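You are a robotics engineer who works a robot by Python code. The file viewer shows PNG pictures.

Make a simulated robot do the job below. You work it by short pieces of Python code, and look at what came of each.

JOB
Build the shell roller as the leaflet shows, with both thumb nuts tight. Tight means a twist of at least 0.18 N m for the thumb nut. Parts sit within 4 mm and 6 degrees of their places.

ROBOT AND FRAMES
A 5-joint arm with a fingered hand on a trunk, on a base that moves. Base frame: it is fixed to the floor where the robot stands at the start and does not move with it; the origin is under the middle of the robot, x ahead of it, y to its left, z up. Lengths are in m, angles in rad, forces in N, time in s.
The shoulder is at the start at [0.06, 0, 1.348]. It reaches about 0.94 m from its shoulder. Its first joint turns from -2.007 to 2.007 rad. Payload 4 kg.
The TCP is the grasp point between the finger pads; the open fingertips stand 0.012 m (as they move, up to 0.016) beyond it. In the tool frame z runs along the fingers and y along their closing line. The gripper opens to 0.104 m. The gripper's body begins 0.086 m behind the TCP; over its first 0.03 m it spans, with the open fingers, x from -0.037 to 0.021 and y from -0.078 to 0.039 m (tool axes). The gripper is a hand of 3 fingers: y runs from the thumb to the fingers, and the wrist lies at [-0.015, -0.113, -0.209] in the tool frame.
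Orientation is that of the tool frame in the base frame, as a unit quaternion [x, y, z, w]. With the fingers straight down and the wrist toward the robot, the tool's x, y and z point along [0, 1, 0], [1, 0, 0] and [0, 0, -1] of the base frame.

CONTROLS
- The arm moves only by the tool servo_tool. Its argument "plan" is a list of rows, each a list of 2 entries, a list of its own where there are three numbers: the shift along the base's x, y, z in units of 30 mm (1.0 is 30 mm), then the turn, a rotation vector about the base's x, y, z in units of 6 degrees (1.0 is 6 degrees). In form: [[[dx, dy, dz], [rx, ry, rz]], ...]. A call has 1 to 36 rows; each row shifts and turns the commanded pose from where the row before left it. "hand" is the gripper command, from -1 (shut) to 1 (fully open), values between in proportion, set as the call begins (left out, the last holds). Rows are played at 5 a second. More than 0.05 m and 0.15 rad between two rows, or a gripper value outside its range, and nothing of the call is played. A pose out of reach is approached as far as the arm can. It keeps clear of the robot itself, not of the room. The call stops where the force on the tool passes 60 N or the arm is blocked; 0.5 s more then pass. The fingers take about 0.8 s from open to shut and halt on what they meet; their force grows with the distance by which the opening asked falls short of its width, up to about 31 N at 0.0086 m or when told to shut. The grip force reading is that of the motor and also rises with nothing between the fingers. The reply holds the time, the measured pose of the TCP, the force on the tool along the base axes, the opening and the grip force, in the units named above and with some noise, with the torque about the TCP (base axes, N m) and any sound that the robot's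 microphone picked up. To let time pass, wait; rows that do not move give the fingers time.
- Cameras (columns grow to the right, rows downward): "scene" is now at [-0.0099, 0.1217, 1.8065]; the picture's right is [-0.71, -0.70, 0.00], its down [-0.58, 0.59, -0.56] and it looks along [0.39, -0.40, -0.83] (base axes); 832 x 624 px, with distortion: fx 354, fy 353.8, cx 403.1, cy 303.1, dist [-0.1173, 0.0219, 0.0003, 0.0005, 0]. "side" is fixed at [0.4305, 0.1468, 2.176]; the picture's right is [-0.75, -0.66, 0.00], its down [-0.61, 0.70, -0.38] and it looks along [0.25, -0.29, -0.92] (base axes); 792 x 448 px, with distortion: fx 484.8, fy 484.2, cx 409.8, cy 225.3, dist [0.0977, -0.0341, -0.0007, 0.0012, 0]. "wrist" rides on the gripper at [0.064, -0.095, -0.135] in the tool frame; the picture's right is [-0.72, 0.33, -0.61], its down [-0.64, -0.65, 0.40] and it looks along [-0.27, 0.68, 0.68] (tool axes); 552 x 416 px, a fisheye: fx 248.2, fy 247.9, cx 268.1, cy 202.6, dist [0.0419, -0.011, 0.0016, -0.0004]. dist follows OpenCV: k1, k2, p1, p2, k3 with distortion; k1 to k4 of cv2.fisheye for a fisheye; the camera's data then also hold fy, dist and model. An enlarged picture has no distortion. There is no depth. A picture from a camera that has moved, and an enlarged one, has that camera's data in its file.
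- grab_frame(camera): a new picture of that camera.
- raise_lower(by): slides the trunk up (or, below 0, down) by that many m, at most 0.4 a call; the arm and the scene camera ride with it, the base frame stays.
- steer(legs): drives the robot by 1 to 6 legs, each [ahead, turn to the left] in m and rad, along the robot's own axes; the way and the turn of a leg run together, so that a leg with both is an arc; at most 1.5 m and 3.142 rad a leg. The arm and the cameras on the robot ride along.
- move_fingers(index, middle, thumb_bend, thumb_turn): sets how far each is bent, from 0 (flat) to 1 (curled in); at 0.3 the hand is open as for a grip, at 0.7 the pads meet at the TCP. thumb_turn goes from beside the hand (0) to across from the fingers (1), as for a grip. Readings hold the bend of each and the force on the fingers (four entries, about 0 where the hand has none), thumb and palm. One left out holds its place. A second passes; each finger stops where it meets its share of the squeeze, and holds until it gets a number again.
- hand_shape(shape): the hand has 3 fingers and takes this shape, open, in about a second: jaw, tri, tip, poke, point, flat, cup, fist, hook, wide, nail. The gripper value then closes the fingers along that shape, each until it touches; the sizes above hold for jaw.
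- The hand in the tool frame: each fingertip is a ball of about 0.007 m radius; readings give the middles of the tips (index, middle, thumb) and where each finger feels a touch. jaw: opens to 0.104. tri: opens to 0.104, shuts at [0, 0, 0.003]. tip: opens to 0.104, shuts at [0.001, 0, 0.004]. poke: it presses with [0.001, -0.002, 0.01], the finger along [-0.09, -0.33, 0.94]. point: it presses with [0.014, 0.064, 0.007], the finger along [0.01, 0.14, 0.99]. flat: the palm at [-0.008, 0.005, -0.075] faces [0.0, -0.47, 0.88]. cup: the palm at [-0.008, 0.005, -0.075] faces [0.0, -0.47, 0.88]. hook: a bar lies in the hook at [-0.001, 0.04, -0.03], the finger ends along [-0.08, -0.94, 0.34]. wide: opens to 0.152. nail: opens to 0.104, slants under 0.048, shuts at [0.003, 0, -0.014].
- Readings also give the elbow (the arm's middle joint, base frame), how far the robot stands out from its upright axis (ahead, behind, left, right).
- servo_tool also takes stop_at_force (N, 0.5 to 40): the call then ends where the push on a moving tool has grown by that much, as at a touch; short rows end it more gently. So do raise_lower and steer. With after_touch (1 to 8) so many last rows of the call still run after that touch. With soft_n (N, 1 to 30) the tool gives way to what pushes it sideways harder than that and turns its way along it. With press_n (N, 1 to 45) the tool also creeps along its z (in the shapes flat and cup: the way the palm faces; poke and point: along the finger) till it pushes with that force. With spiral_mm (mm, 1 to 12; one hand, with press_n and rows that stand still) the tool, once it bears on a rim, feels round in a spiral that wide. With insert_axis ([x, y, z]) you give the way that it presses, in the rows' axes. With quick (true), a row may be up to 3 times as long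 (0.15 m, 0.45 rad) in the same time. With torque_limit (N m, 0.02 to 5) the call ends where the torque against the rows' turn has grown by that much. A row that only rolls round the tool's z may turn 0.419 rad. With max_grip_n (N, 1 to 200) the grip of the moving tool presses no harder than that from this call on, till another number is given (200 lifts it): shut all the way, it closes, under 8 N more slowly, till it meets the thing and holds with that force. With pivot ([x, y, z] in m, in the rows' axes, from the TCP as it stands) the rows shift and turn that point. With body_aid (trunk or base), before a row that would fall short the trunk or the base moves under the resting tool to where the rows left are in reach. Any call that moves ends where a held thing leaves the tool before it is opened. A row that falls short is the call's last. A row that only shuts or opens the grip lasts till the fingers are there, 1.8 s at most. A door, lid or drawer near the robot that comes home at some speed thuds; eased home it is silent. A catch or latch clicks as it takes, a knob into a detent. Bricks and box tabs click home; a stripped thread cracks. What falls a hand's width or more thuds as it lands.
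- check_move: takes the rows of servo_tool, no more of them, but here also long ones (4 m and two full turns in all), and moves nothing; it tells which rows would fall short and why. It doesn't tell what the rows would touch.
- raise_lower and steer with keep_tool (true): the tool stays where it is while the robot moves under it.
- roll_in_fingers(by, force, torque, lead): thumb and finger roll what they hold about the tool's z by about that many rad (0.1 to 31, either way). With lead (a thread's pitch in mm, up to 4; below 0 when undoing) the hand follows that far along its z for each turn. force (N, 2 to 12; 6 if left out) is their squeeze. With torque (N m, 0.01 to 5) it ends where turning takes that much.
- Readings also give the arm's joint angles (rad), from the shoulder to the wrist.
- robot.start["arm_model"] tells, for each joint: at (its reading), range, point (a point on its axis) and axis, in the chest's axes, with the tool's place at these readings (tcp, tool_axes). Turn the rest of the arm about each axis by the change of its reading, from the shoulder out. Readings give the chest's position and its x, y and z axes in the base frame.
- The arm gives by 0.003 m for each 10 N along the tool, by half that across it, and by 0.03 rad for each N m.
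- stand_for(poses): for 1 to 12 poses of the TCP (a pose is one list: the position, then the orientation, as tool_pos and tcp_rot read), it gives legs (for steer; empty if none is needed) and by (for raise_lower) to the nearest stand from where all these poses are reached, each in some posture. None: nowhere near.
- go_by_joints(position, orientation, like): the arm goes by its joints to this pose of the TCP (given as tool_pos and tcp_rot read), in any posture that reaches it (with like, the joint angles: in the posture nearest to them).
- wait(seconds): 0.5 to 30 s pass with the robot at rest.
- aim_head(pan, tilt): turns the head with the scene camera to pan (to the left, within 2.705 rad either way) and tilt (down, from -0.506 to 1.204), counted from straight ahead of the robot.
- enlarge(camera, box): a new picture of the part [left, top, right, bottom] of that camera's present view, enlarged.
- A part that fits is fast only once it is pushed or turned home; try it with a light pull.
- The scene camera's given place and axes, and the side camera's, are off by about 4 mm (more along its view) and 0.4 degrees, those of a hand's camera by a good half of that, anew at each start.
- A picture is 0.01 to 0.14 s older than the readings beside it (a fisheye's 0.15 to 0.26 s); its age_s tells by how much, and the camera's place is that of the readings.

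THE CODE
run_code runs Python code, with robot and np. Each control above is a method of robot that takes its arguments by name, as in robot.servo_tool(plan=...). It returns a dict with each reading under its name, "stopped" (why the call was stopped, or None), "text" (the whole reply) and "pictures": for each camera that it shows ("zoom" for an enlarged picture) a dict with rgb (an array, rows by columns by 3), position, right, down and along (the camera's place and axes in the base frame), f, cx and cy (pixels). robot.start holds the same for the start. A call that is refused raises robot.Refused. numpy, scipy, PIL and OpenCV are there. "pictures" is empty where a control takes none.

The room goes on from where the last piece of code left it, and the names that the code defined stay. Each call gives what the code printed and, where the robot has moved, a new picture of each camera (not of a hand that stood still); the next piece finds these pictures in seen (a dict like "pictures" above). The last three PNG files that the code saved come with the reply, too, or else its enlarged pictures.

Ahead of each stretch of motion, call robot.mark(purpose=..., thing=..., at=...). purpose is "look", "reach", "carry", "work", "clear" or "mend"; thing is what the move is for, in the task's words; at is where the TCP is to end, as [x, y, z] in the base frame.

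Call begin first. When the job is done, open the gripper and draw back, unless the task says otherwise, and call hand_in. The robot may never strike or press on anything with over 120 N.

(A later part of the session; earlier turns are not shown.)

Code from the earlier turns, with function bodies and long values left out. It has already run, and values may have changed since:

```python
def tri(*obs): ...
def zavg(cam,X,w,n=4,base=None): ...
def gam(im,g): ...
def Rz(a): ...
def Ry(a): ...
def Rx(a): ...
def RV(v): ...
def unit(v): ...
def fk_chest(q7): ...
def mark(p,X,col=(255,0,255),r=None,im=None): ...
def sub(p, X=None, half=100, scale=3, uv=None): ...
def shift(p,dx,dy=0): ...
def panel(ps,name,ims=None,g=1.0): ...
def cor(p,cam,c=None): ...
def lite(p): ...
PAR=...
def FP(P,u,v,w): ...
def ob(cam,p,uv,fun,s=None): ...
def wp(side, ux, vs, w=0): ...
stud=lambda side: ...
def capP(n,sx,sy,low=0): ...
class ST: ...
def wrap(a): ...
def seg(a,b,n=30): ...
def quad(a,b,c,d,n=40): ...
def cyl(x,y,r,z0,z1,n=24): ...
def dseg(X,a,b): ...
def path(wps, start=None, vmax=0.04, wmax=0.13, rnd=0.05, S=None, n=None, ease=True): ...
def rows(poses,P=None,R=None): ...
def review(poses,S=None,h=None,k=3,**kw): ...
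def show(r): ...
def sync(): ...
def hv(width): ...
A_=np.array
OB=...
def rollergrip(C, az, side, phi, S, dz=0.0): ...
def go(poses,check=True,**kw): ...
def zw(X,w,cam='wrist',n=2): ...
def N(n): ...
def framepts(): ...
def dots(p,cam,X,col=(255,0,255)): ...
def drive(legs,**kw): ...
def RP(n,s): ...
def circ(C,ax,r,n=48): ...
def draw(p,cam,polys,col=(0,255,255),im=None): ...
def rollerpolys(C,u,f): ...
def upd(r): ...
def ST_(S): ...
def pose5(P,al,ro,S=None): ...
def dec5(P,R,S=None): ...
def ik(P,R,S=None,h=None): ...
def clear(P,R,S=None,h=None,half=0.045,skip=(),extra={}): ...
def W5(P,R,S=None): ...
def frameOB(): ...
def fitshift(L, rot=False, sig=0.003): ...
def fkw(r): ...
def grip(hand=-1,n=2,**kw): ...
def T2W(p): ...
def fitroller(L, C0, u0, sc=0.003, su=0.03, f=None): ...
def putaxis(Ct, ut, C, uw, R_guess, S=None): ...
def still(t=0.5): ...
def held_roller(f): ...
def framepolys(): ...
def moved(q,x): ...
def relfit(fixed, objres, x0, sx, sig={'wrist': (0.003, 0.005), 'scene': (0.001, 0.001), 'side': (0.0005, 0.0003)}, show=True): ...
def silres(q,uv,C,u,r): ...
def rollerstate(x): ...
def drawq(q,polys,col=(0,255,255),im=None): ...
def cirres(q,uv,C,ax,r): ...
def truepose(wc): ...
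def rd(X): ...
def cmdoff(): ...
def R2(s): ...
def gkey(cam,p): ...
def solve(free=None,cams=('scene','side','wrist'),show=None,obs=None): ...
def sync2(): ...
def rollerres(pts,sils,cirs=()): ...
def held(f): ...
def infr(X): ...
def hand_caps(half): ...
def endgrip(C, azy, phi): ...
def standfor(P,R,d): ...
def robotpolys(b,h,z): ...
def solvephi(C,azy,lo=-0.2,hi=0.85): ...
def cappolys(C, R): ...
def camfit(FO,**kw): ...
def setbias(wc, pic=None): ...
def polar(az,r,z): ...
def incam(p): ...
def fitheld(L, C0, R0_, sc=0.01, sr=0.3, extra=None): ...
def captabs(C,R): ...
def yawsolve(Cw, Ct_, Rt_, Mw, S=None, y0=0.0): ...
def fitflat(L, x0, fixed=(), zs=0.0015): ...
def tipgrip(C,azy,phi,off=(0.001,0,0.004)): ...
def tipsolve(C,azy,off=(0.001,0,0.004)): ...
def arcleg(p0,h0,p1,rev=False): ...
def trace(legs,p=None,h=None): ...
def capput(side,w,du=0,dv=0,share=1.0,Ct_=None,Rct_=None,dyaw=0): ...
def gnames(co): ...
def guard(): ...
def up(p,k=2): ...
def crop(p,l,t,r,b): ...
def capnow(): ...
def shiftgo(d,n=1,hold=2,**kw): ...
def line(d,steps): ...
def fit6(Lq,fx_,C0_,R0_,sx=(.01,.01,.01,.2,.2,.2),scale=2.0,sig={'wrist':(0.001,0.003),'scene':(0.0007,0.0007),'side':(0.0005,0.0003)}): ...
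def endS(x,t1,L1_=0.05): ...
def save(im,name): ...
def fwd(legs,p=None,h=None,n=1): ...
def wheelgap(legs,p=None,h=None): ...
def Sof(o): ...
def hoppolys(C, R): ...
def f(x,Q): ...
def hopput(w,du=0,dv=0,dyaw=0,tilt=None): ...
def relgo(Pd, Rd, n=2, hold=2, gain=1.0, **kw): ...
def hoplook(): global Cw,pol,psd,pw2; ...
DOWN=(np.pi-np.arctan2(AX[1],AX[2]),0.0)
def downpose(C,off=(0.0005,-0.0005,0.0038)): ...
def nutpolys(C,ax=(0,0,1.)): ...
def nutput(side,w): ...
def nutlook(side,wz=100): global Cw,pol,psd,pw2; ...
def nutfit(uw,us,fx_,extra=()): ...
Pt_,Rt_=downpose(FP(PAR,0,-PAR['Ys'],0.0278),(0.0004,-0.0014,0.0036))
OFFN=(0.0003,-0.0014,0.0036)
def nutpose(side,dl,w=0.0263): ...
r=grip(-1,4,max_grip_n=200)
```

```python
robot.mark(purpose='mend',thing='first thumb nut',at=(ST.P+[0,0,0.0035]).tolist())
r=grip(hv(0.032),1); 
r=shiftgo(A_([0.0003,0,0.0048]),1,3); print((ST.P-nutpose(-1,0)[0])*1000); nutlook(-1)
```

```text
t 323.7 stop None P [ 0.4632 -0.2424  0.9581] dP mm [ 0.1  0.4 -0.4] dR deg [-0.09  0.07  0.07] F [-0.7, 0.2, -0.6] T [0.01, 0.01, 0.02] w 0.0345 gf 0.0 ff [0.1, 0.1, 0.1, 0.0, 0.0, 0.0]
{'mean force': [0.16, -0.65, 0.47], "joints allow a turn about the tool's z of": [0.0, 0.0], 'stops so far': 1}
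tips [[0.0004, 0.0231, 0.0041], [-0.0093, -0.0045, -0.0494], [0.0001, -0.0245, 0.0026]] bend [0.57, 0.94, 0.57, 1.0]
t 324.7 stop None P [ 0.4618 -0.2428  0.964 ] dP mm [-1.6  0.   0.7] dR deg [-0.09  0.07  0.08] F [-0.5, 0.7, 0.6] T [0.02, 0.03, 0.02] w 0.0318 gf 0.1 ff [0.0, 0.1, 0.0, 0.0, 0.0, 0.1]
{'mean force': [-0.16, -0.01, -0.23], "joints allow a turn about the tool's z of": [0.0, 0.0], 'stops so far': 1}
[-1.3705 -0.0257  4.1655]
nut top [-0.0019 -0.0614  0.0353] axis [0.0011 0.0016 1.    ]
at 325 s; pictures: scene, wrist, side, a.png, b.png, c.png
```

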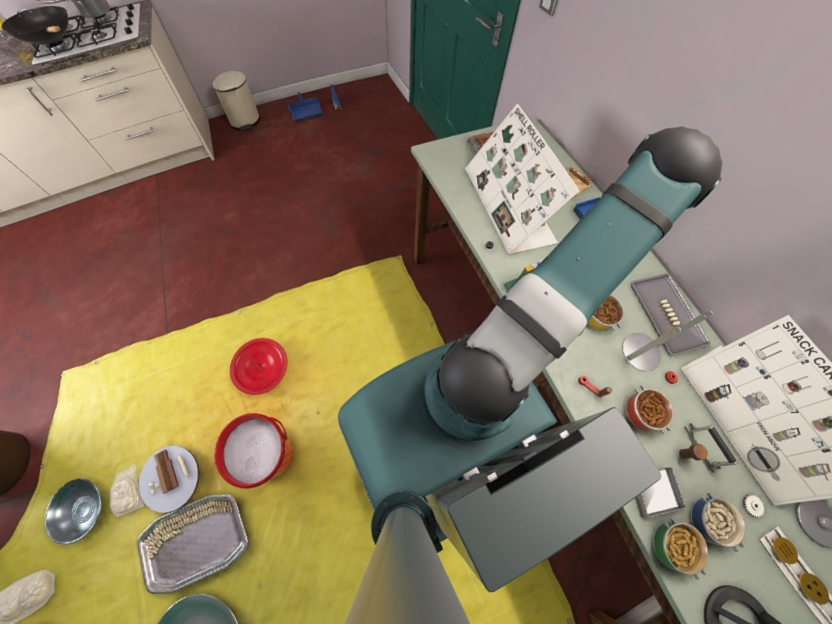

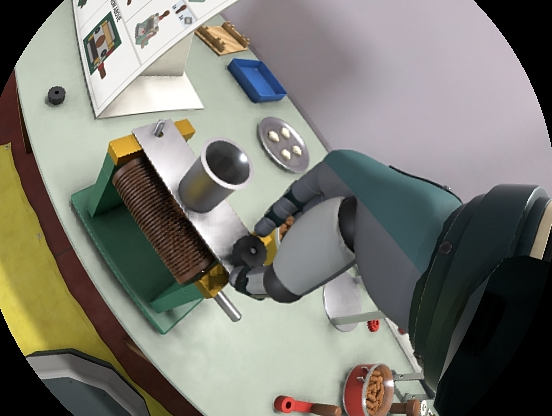

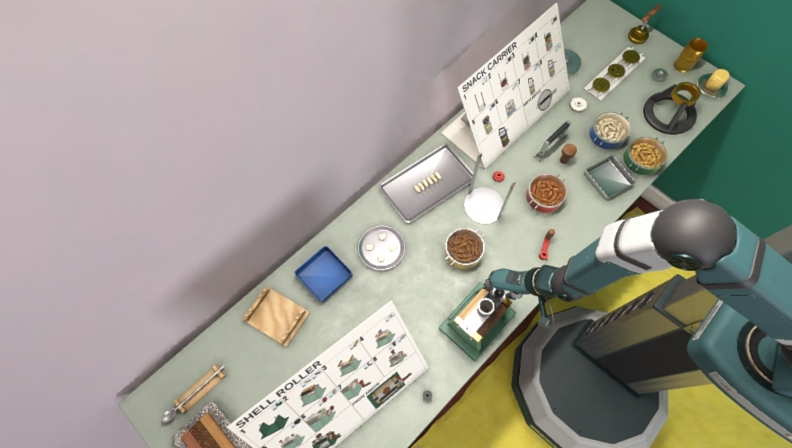

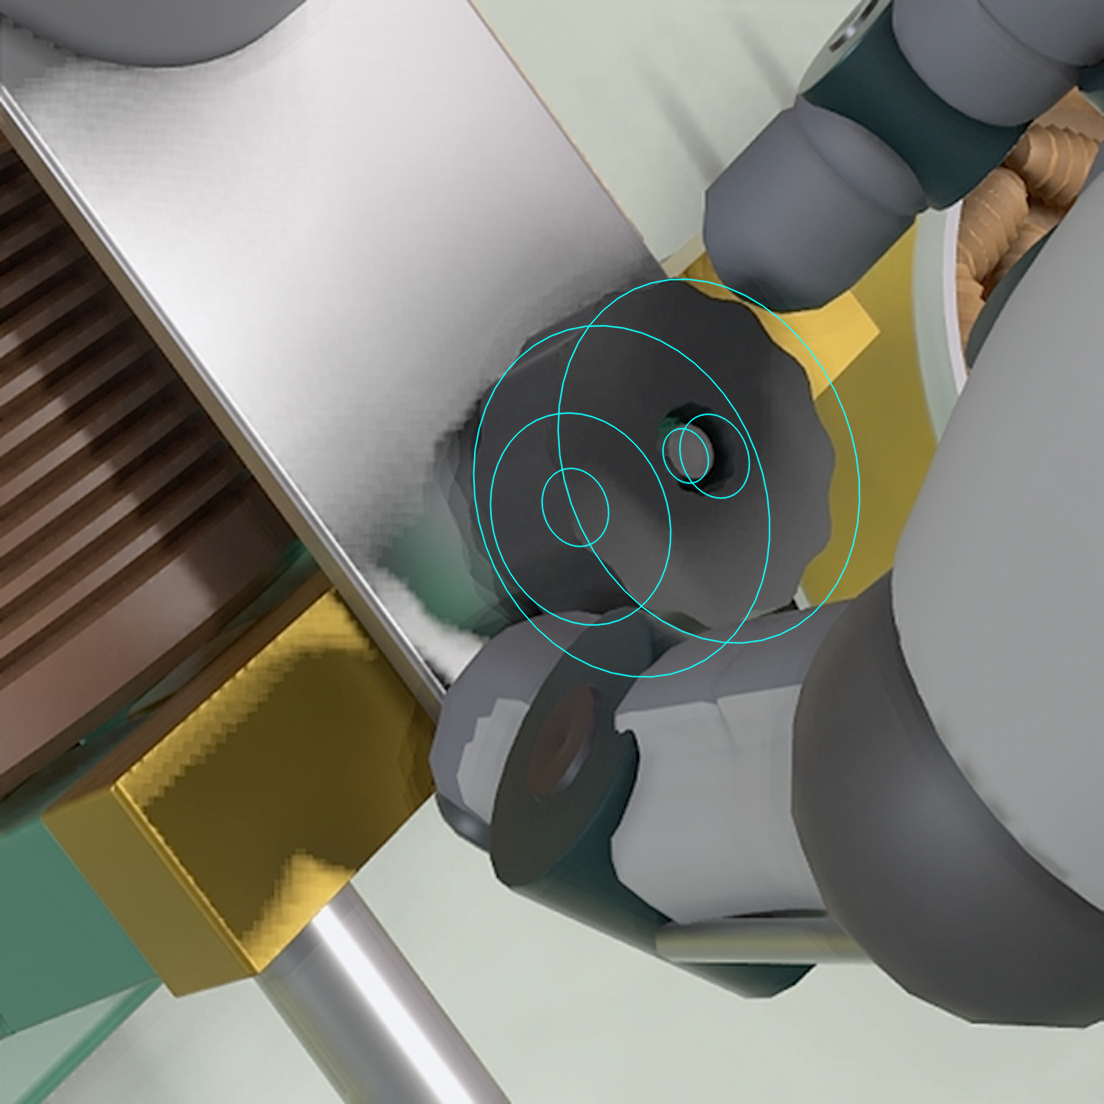

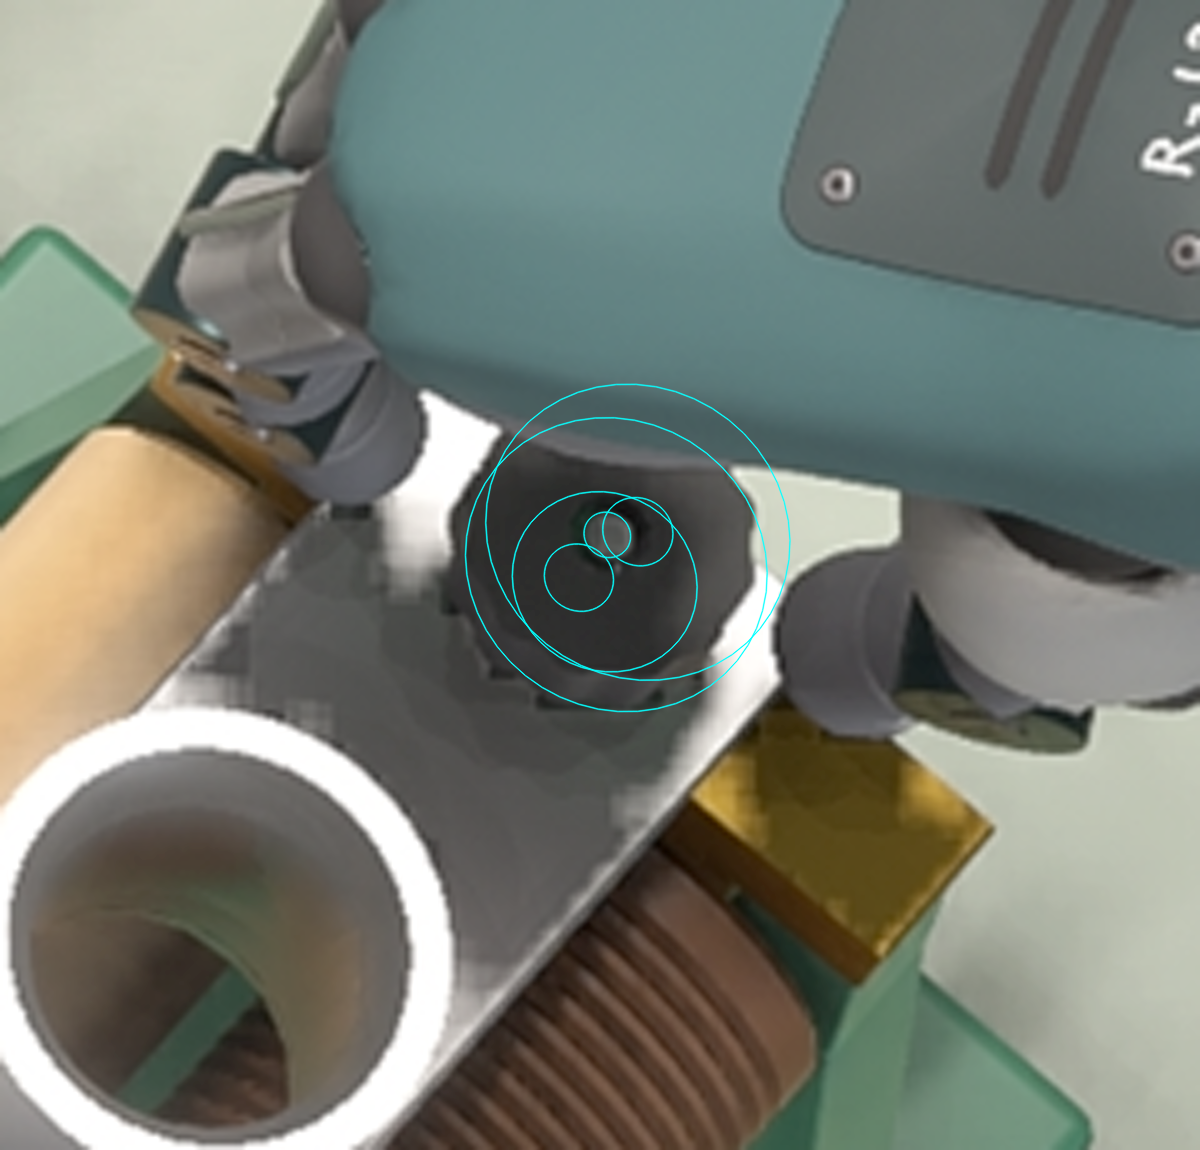

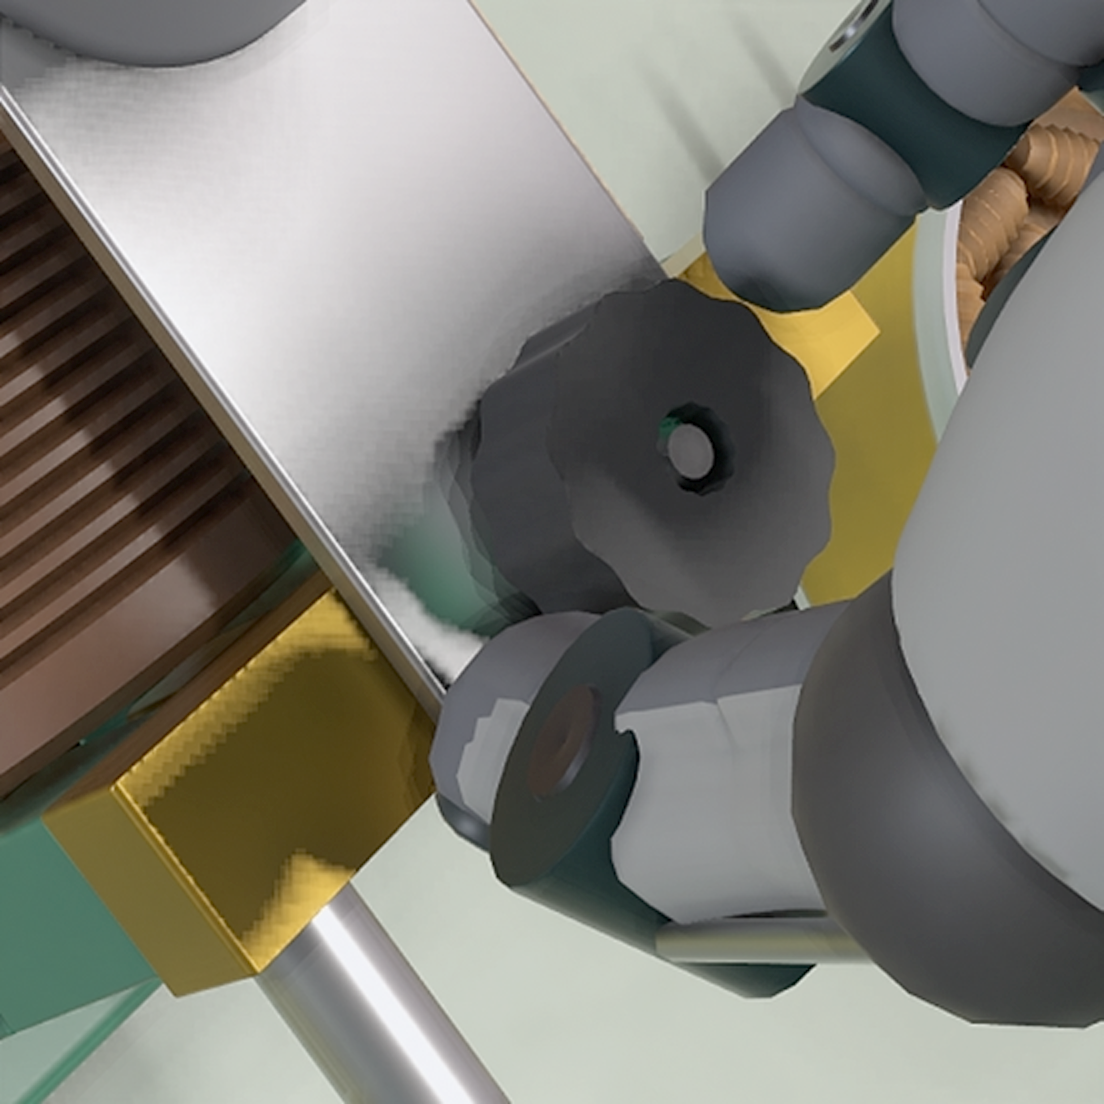

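```python
r=shiftgo(A_([0.0004,0,-0.0026]),1,2); print((ST.P-nutpose(-1,0)[0])*1000)
robot.mark(purpose='work',thing='first thumb nut',at=ST.P.tolist())
r=grip(-1,3,max_grip_n=200); print(r['touch'],r['finger forces'],ST.P)
```

```text
t 325.6 stop None P [ 0.4643 -0.2421  0.9603] dP mm [ 0.5  0.7 -0.4] dR deg [-0.09  0.07  0.09] F [0.0, 0.6, -0.8] T [0.01, 0.03, -0.03] w 0.0318 gf 0.1 ff [0.1, 0.0, 0.1, 0.0, 0.0, 0.0]
{'mean force': [0.0, -0.14, -0.02], "joints allow a turn about the tool's z of": [0.0, 0.0], 'stops so far': 1}
[1.1295 0.6743 0.4655]
t 327.3 stop None P [ 0.4632 -0.2424  0.9597] dP mm [-0.6  0.4 -1. ] dR deg [-0.09  0.07  0.  ] F [-0.9, -0.6, 0.7] T [0.02, -0.06, -0.03] w 0.0148 gf 30.4 ff [30.3, 0.1, 0.0, 0.0, 30.9, 0.1]
{'mean force': [0.03, -0.52, 0.11], 'touch': [[0.001, 0.0108, 0.0041], None, [-0.0001, -0.0139, 0.003]], "joints allow a turn about the tool's z of": [0.0, 0.0], 'stops so far': 1}
tips [[0.0002, 0.0139, 0.0034], [-0.008, -0.0037, -0.0564], [0.0015, -0.0182, 0.0028]] bend [0.64, 0.99, 0.62, 1.0]
[[0.001, 0.0108, 0.0041], None, [-0.0001, -0.0139, 0.003]] [30.3, 0.1, 0.0, 0.0, 30.9, 0.1] [ 0.4632 -0.2424  0.9597]
at 327 s; pictures: scene, wrist, side
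```

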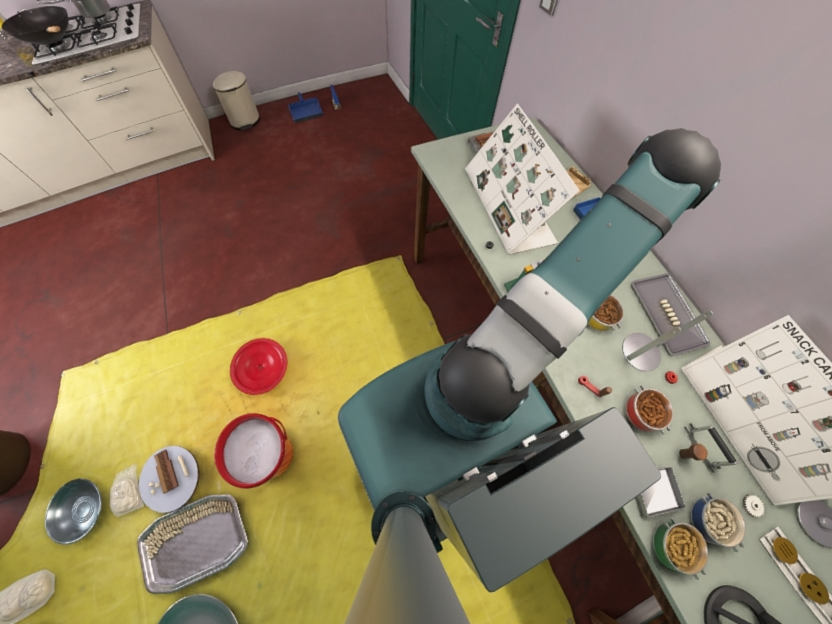

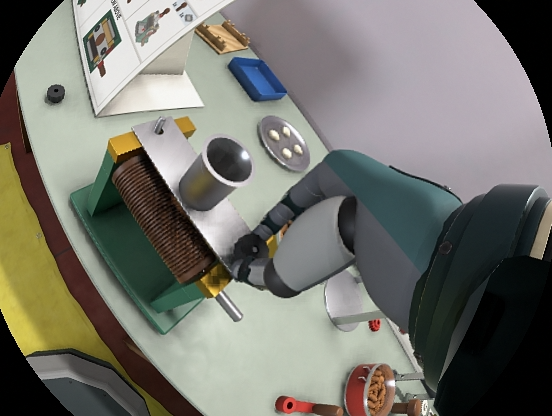

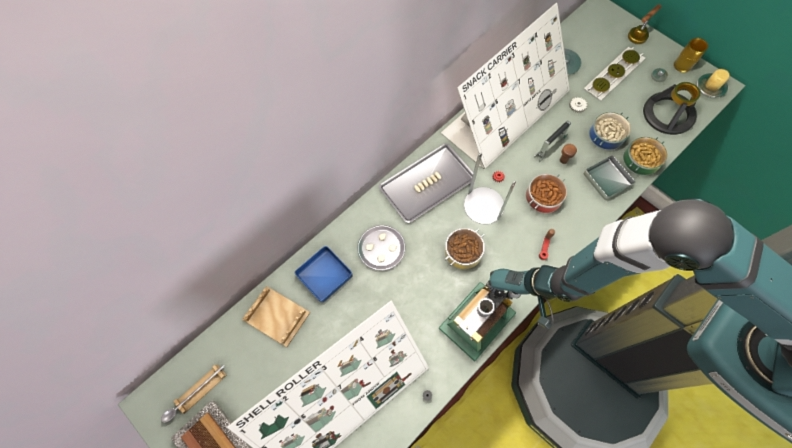

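```python
def twist(side,d0,d1,n=2,hold=1,**kw):
    b=W5(*nutpose(side,d0)); c=W5(ST.cP,ST.cR); ps=[]
    for i in range(1,n+1):
        w=W5(*nutpose(side,d0+(d1-d0)*i/n)); X=c[0]+w[0]-b[0]; ps.append((X,pose5(X,c[1]+w[1]-b[1],c[2]+w[2]-b[2])))
    ps+= [ps[-1]]*hold
    r=upd(robot.servo_tool(plan=rows(ps),**kw)); ST.cP,ST.cR=ps[-1][0].copy(),ps[-1][1].copy()
    print('d %.2f'%d1,r['stopped'],'T',r['torque'],'F',r['wrist_force'],'gf',r['gripper_force'],'tips x',r['fingertips'][0][0],r['fingertips'][2][0],'touch',r['touch'][0],r['touch'][2],{k:v for k,v in r.items() if 'sound' in k or 'hear' in k}); return r
p0=up(zw(stud(-1)(PAR),132,'side',n=3),1)
dl=0.0
for i in range(4):
    r=twist(-1,dl,dl-0.07); dl-=0.07
    if r['stopped'] or r['torque'][2]>0.23: break
r=still(); print(r['torque'],r['wrist_force'])
p1=up(zw(stud(-1)(PAR),132,'side',n=3),1)
save(gam(np.hstack([up(crop(p0,310,140,490,310),5)['rgb'],up(crop(p1,310,140,490,310),5)['rgb']]),0.6),'a.png')
```

```text
d -0.07 None T [0.02, 0.0, -0.02] F [-0.9, 0.7, -0.1] gf 30.6 tips x 0.0002 -0.001 touch [0.0008, 0.0112, 0.004] [-0.0012, -0.0141, 0.0037] {}
d -0.14 None T [-0.02, 0.0, 0.0] F [-1.1, 1.2, -0.2] gf 30.3 tips x 0.0002 -0.0023 touch [0.0001, 0.0103, 0.0039] [-0.0014, -0.0142, 0.0032] {}
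d -0.21 None T [-0.01, 0.03, 0.1] F [-1.9, 2.0, 0.1] gf 31.6 tips x 0.0002 -0.0035 touch [0.0001, 0.0112, 0.0048] [-0.0025, -0.013, 0.003] {}
d -0.28 None T [-0.02, 0.02, 0.11] F [-1.0, 3.5, 0.8] gf 30.9 tips x 0.0004 -0.0043 touch [-0.0001, 0.0106, 0.0037] [-0.0024, -0.0137, 0.0028] {}
[0.0, 0.0, 0.14] [0.3, 2.3, -0.5]
at 331 s; pictures: scene, wrist, side, a.png
```

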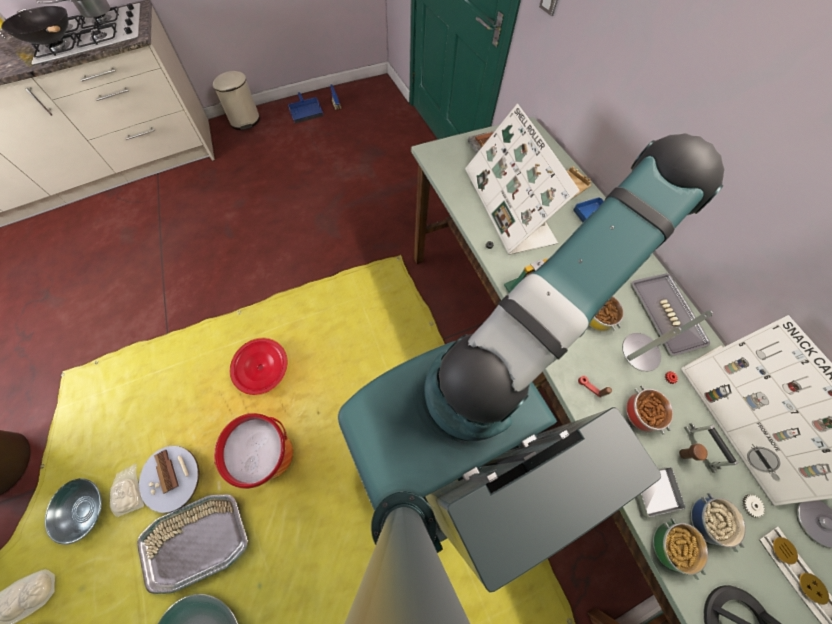

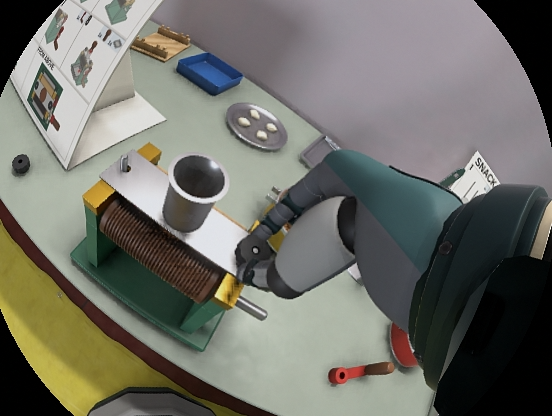

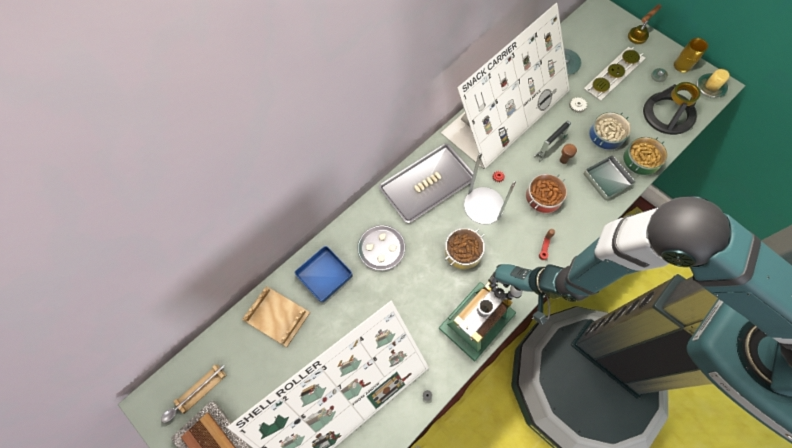

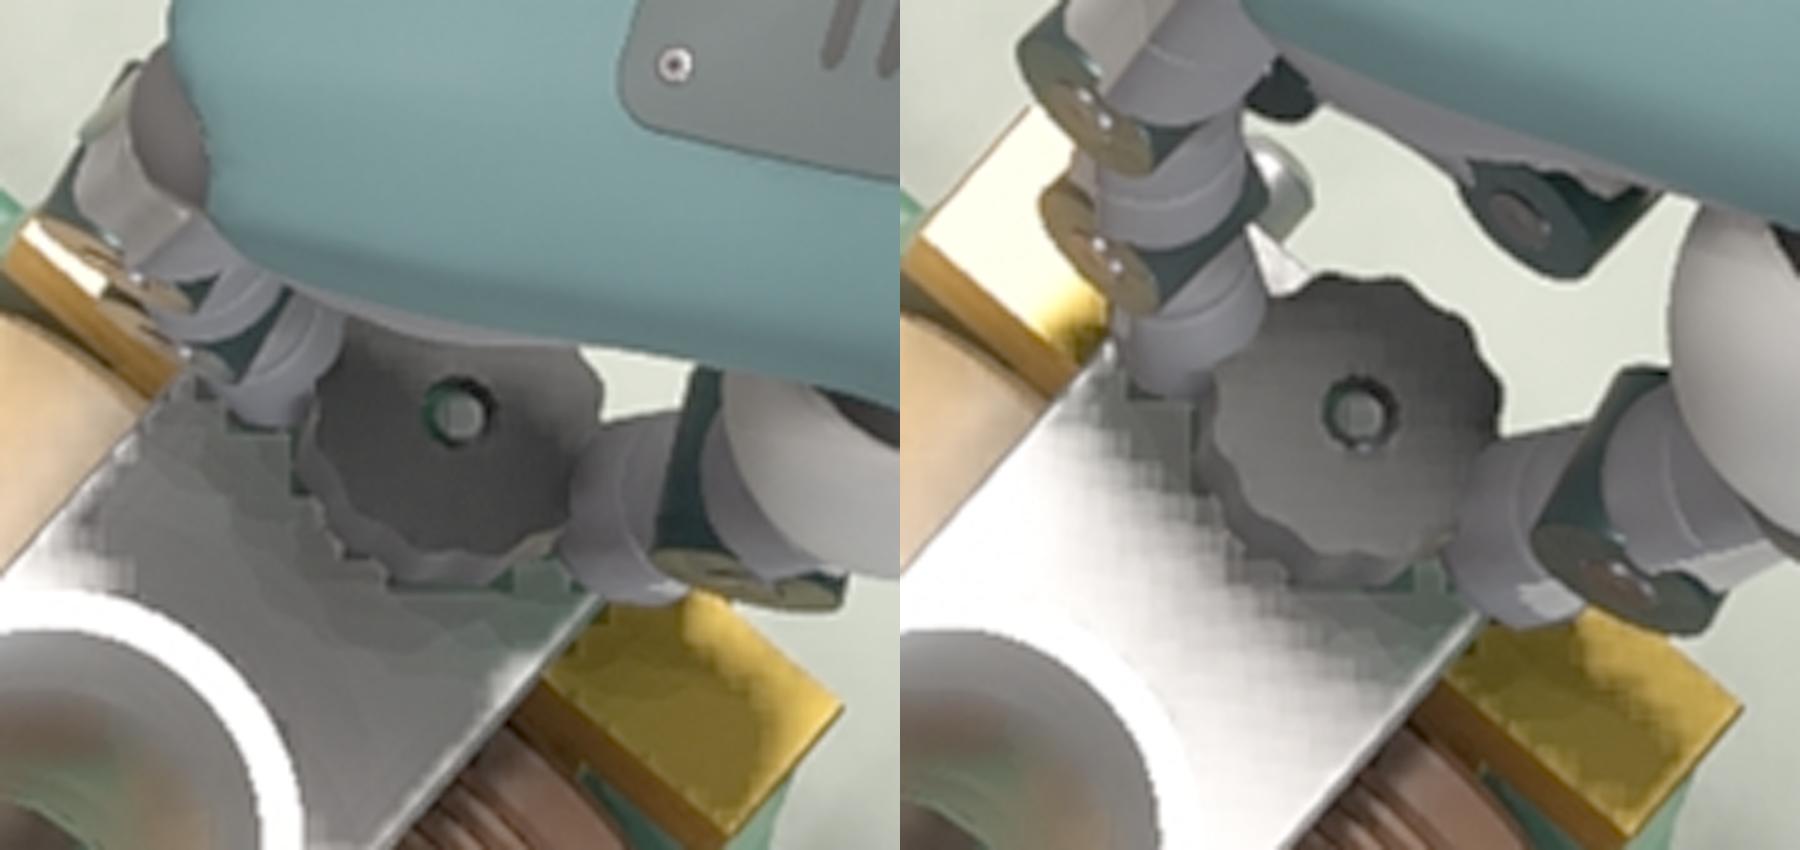

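```python
for i in range(4):
    r=twist(-1,dl,dl-0.06); dl-=0.06
    if r['stopped'] or r['torque'][2]>0.24: break
r=still(); print(r['torque'],r['wrist_force'],r['touch'])
p2=up(zw(stud(-1)(PAR),132,'side',n=3),1)
save(gam(np.hstack([up(crop(p1,310,140,490,310),5)['rgb'],up(crop(p2,310,140,490,310),5)['rgb']]),0.6),'a.png')
```

```text
d -0.34 None T [0.02, 0.04, 0.17] F [-3.1, 0.6, -0.3] gf 30.9 tips x 0.0004 -0.0035 touch [0.0002, 0.0111, 0.0034] [-0.0032, -0.0138, 0.0032] {}
d -0.40 None T [-0.02, 0.03, 0.24] F [-3.6, -1.3, 0.7] gf 30.4 tips x 0.0004 -0.0037 touch [0.001, 0.0107, 0.0038] [-0.0015, -0.0146, 0.0025] {}
d -0.46 None T [-0.07, -0.02, 0.25] F [-1.7, -2.5, 0.2] gf 30.7 tips x -0.0003 -0.0016 touch [-0.0003, 0.0113, 0.0039] [-0.0014, -0.014, 0.0031] {}
[-0.03, 0.01, 0.26] [-0.5, -1.5, -0.3] [[0.0, 0.0111, 0.0037], None, [-0.0008, -0.0142, 0.0031]]
at 333 s; pictures: scene, wrist, side, a.png
```

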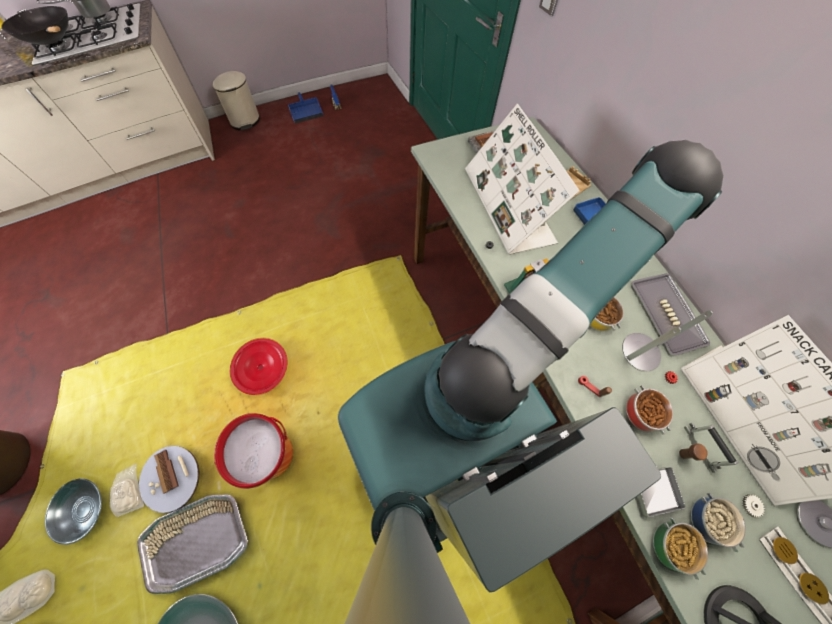

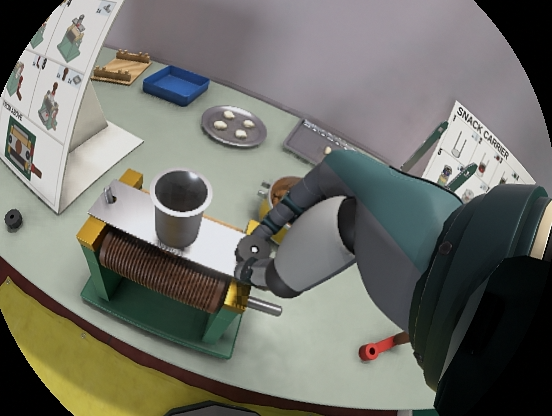

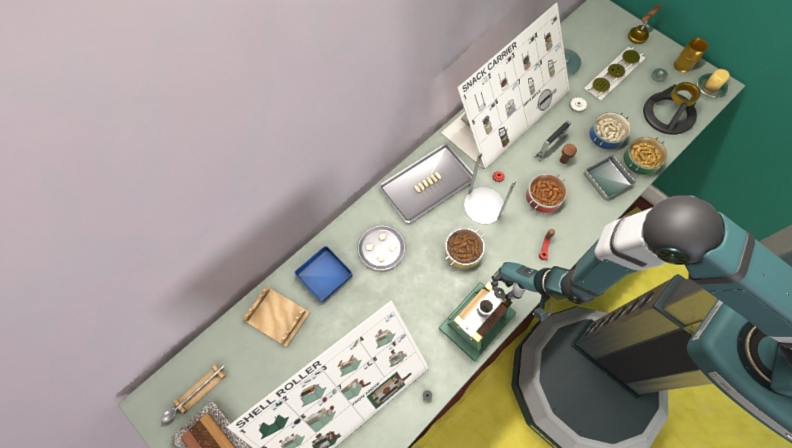

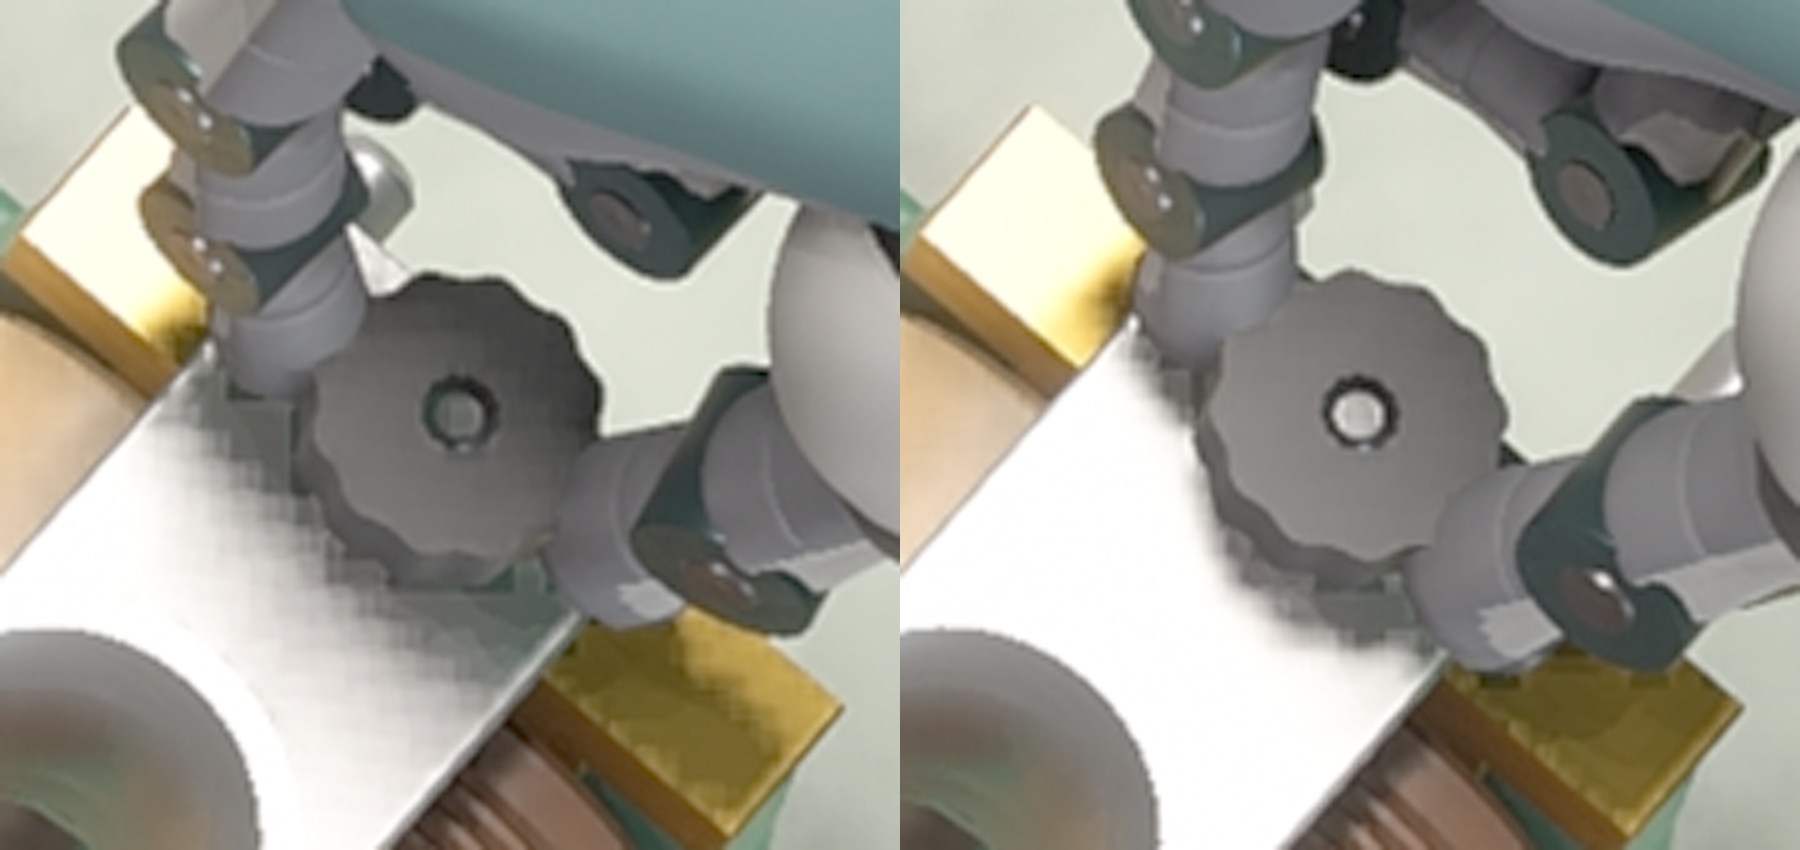

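```python
Cn=N('nut2')-[0,0,0.0045]; Pn,Rn=downpose(Cn,OFFN)
k=Pn+Rn@[-0.013,0.061,-0.028]; i=np.linalg.norm(OB['leaflet']-k,axis=1).argmin(); print(k,OB['leaflet'][i],N('lBR'),N('lTR'),N('lTL'))
n_=unit(np.cross(N('lTL')-N('lTR'),N('lTR')-N('lBR'))); print(n_,[(round(float((Pn+Rn@A_(x)-N('lBR'))@n_),3)) for x in ([0.009,0.061,-0.028],[-0.013,0.061,-0.028],[0,0.035,0.004],[0.012,0.035,-0.068],[0.068,-0.105,-0.145])])
OB['nuts']=np.vstack([circ(FP(PAR,0,-0.061,w),[0,0,1],0.013,12) for w in(0.022,0.031)])
sync2(); a5=W5(ST.cP,ST.cR)[1:]
wps=[(ST.cP+[0,-0.005,0.06],)+a5,(A_([0.43,-0.15,1.04]),)+DOWN,(A_([0.43,0.0,1.03]),)+DOWN,(Pn+[0,0,0.10],)+DOWN,(Pn+[0,0,0.024],)+DOWN]
ps=path(wps,vmax=0.04,rnd=0.05); review(ps); print(robot.check_move(plan=rows(ps))['text'])
```

```text
[0.4974 0.0919 0.8609] [0.513  0.0836 0.8532] [0.4843 0.0042 0.8255] [ 0.6314 -0.0251  1.0843] [0.7127 0.3854 1.0843]
[ 0.8486 -0.168  -0.5016] [-0.037, -0.021, -0.027, -0.072, -0.219]
18 rows; clear [(0.015, 'leaflet', 'f2t', 17), (0.018, 'caps', 'f2t', 0), (0.022, 'nuts', 'thumb', 0)]
 q min [ 0.79  0.71  1.4  -0.72 -0.    0.36] max [ 1.33  1.36  2.27 -0.24  0.53  0.58]
every row is in reach
fingertips at the last pose, as now bent (base frame): [[0.455, 0.068, 0.853], [0.449, 0.051, 0.916], [0.432, 0.046, 0.854]]
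at 333 s; pictures: scene, wrist, side
```

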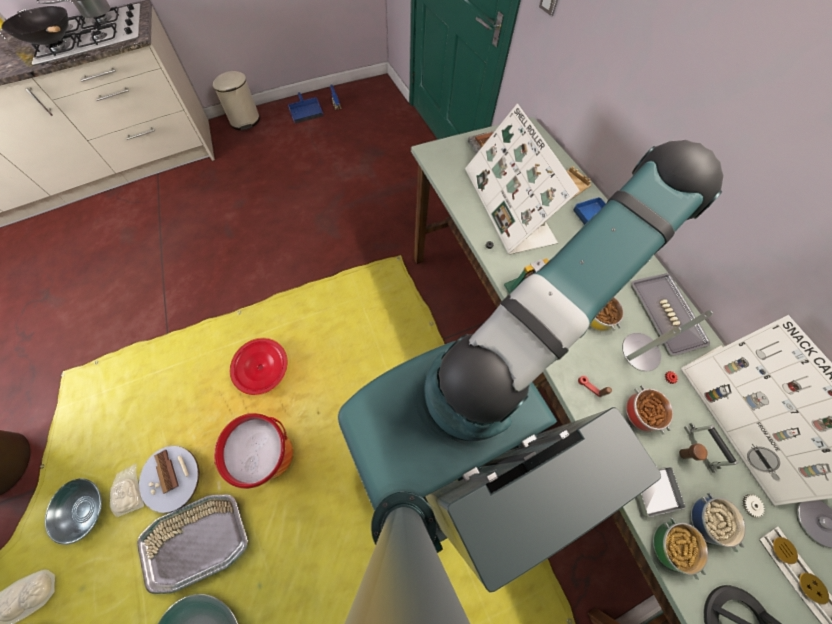

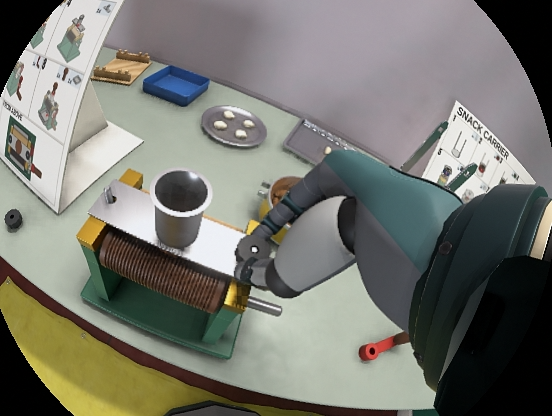

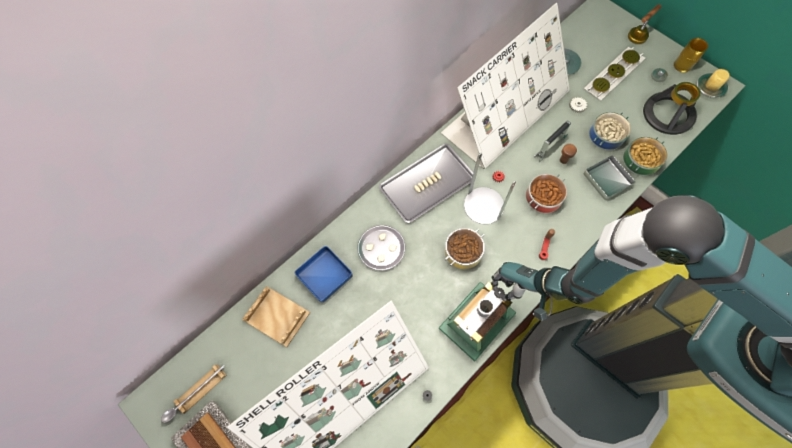

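```python
robot.mark(purpose='clear',thing='first thumb nut',at=(ST.cP+[0,-0.005,0.06]).tolist())
r=grip(hv(0.040),1)
robot.mark(purpose='reach',thing='second thumb nut',at=Pn.tolist())
r=go(ps+[ps[-1]]*2); still(); print(ST.r['fingertips'])
tips=np.array(ST.r['fingertips'])@ST.R.T+ST.P
pw2=up(zw(N('nut2'),90,n=3),2); save(gam(draw(pw2,'wrist',nutpolys(N('nut2'))),0.7),'a.png')
p3=up(zw(stud(-1)(PAR),132,'side',n=3),1)
save(gam(np.hstack([up(crop(p2,310,140,490,310),5)['rgb'],up(crop(p3,310,140,490,310),5)['rgb']]),0.6),'b.png')
```

```text
t 334.8 stop None P [ 0.4632 -0.245   0.9618] dP mm [-0.6 -0.6  1. ] dR deg [ 0.08 -0.03 -0.33] F [-0.7, 0.0, 0.3] T [-0.02, -0.01, 0.02] w 0.0412 gf 0.0 ff [0.0, 0.0, 0.1, 0.0, 0.1, 0.0]
{'mean force': [-0.31, -0.72, -1.06], "joints allow a turn about the tool's z of": [0.0, 0.0], 'stops so far': 1}
tips [[-0.0003, 0.0271, 0.0036], [-0.0091, -0.004, -0.0485], [-0.0005, -0.0277, 0.0029]] bend [0.54, 0.94, 0.54, 1.0]
t 338.9 stop None P [0.4445 0.0593 0.8579] dP mm [-0.2  0.8  1. ] dR deg [ 0.44  0.17 -0.48] F [-0.4, -0.7, -0.2] T [-0.04, -0.02, 0.04] w 0.0404 gf 0.1 ff [0.0, 0.0, 0.0, 0.1, 0.1, 0.0]
{'mean force': [0.38, 0.23, -0.27], "joints allow a turn about the tool's z of": [0.0, 0.0], 'stops so far': 1}
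[[-0.0003, 0.0271, 0.0036], [-0.0086, -0.004, -0.0469], [-0.0005, -0.0277, 0.0029]]
at 339 s; pictures: scene, wrist, side, a.png, b.png
```

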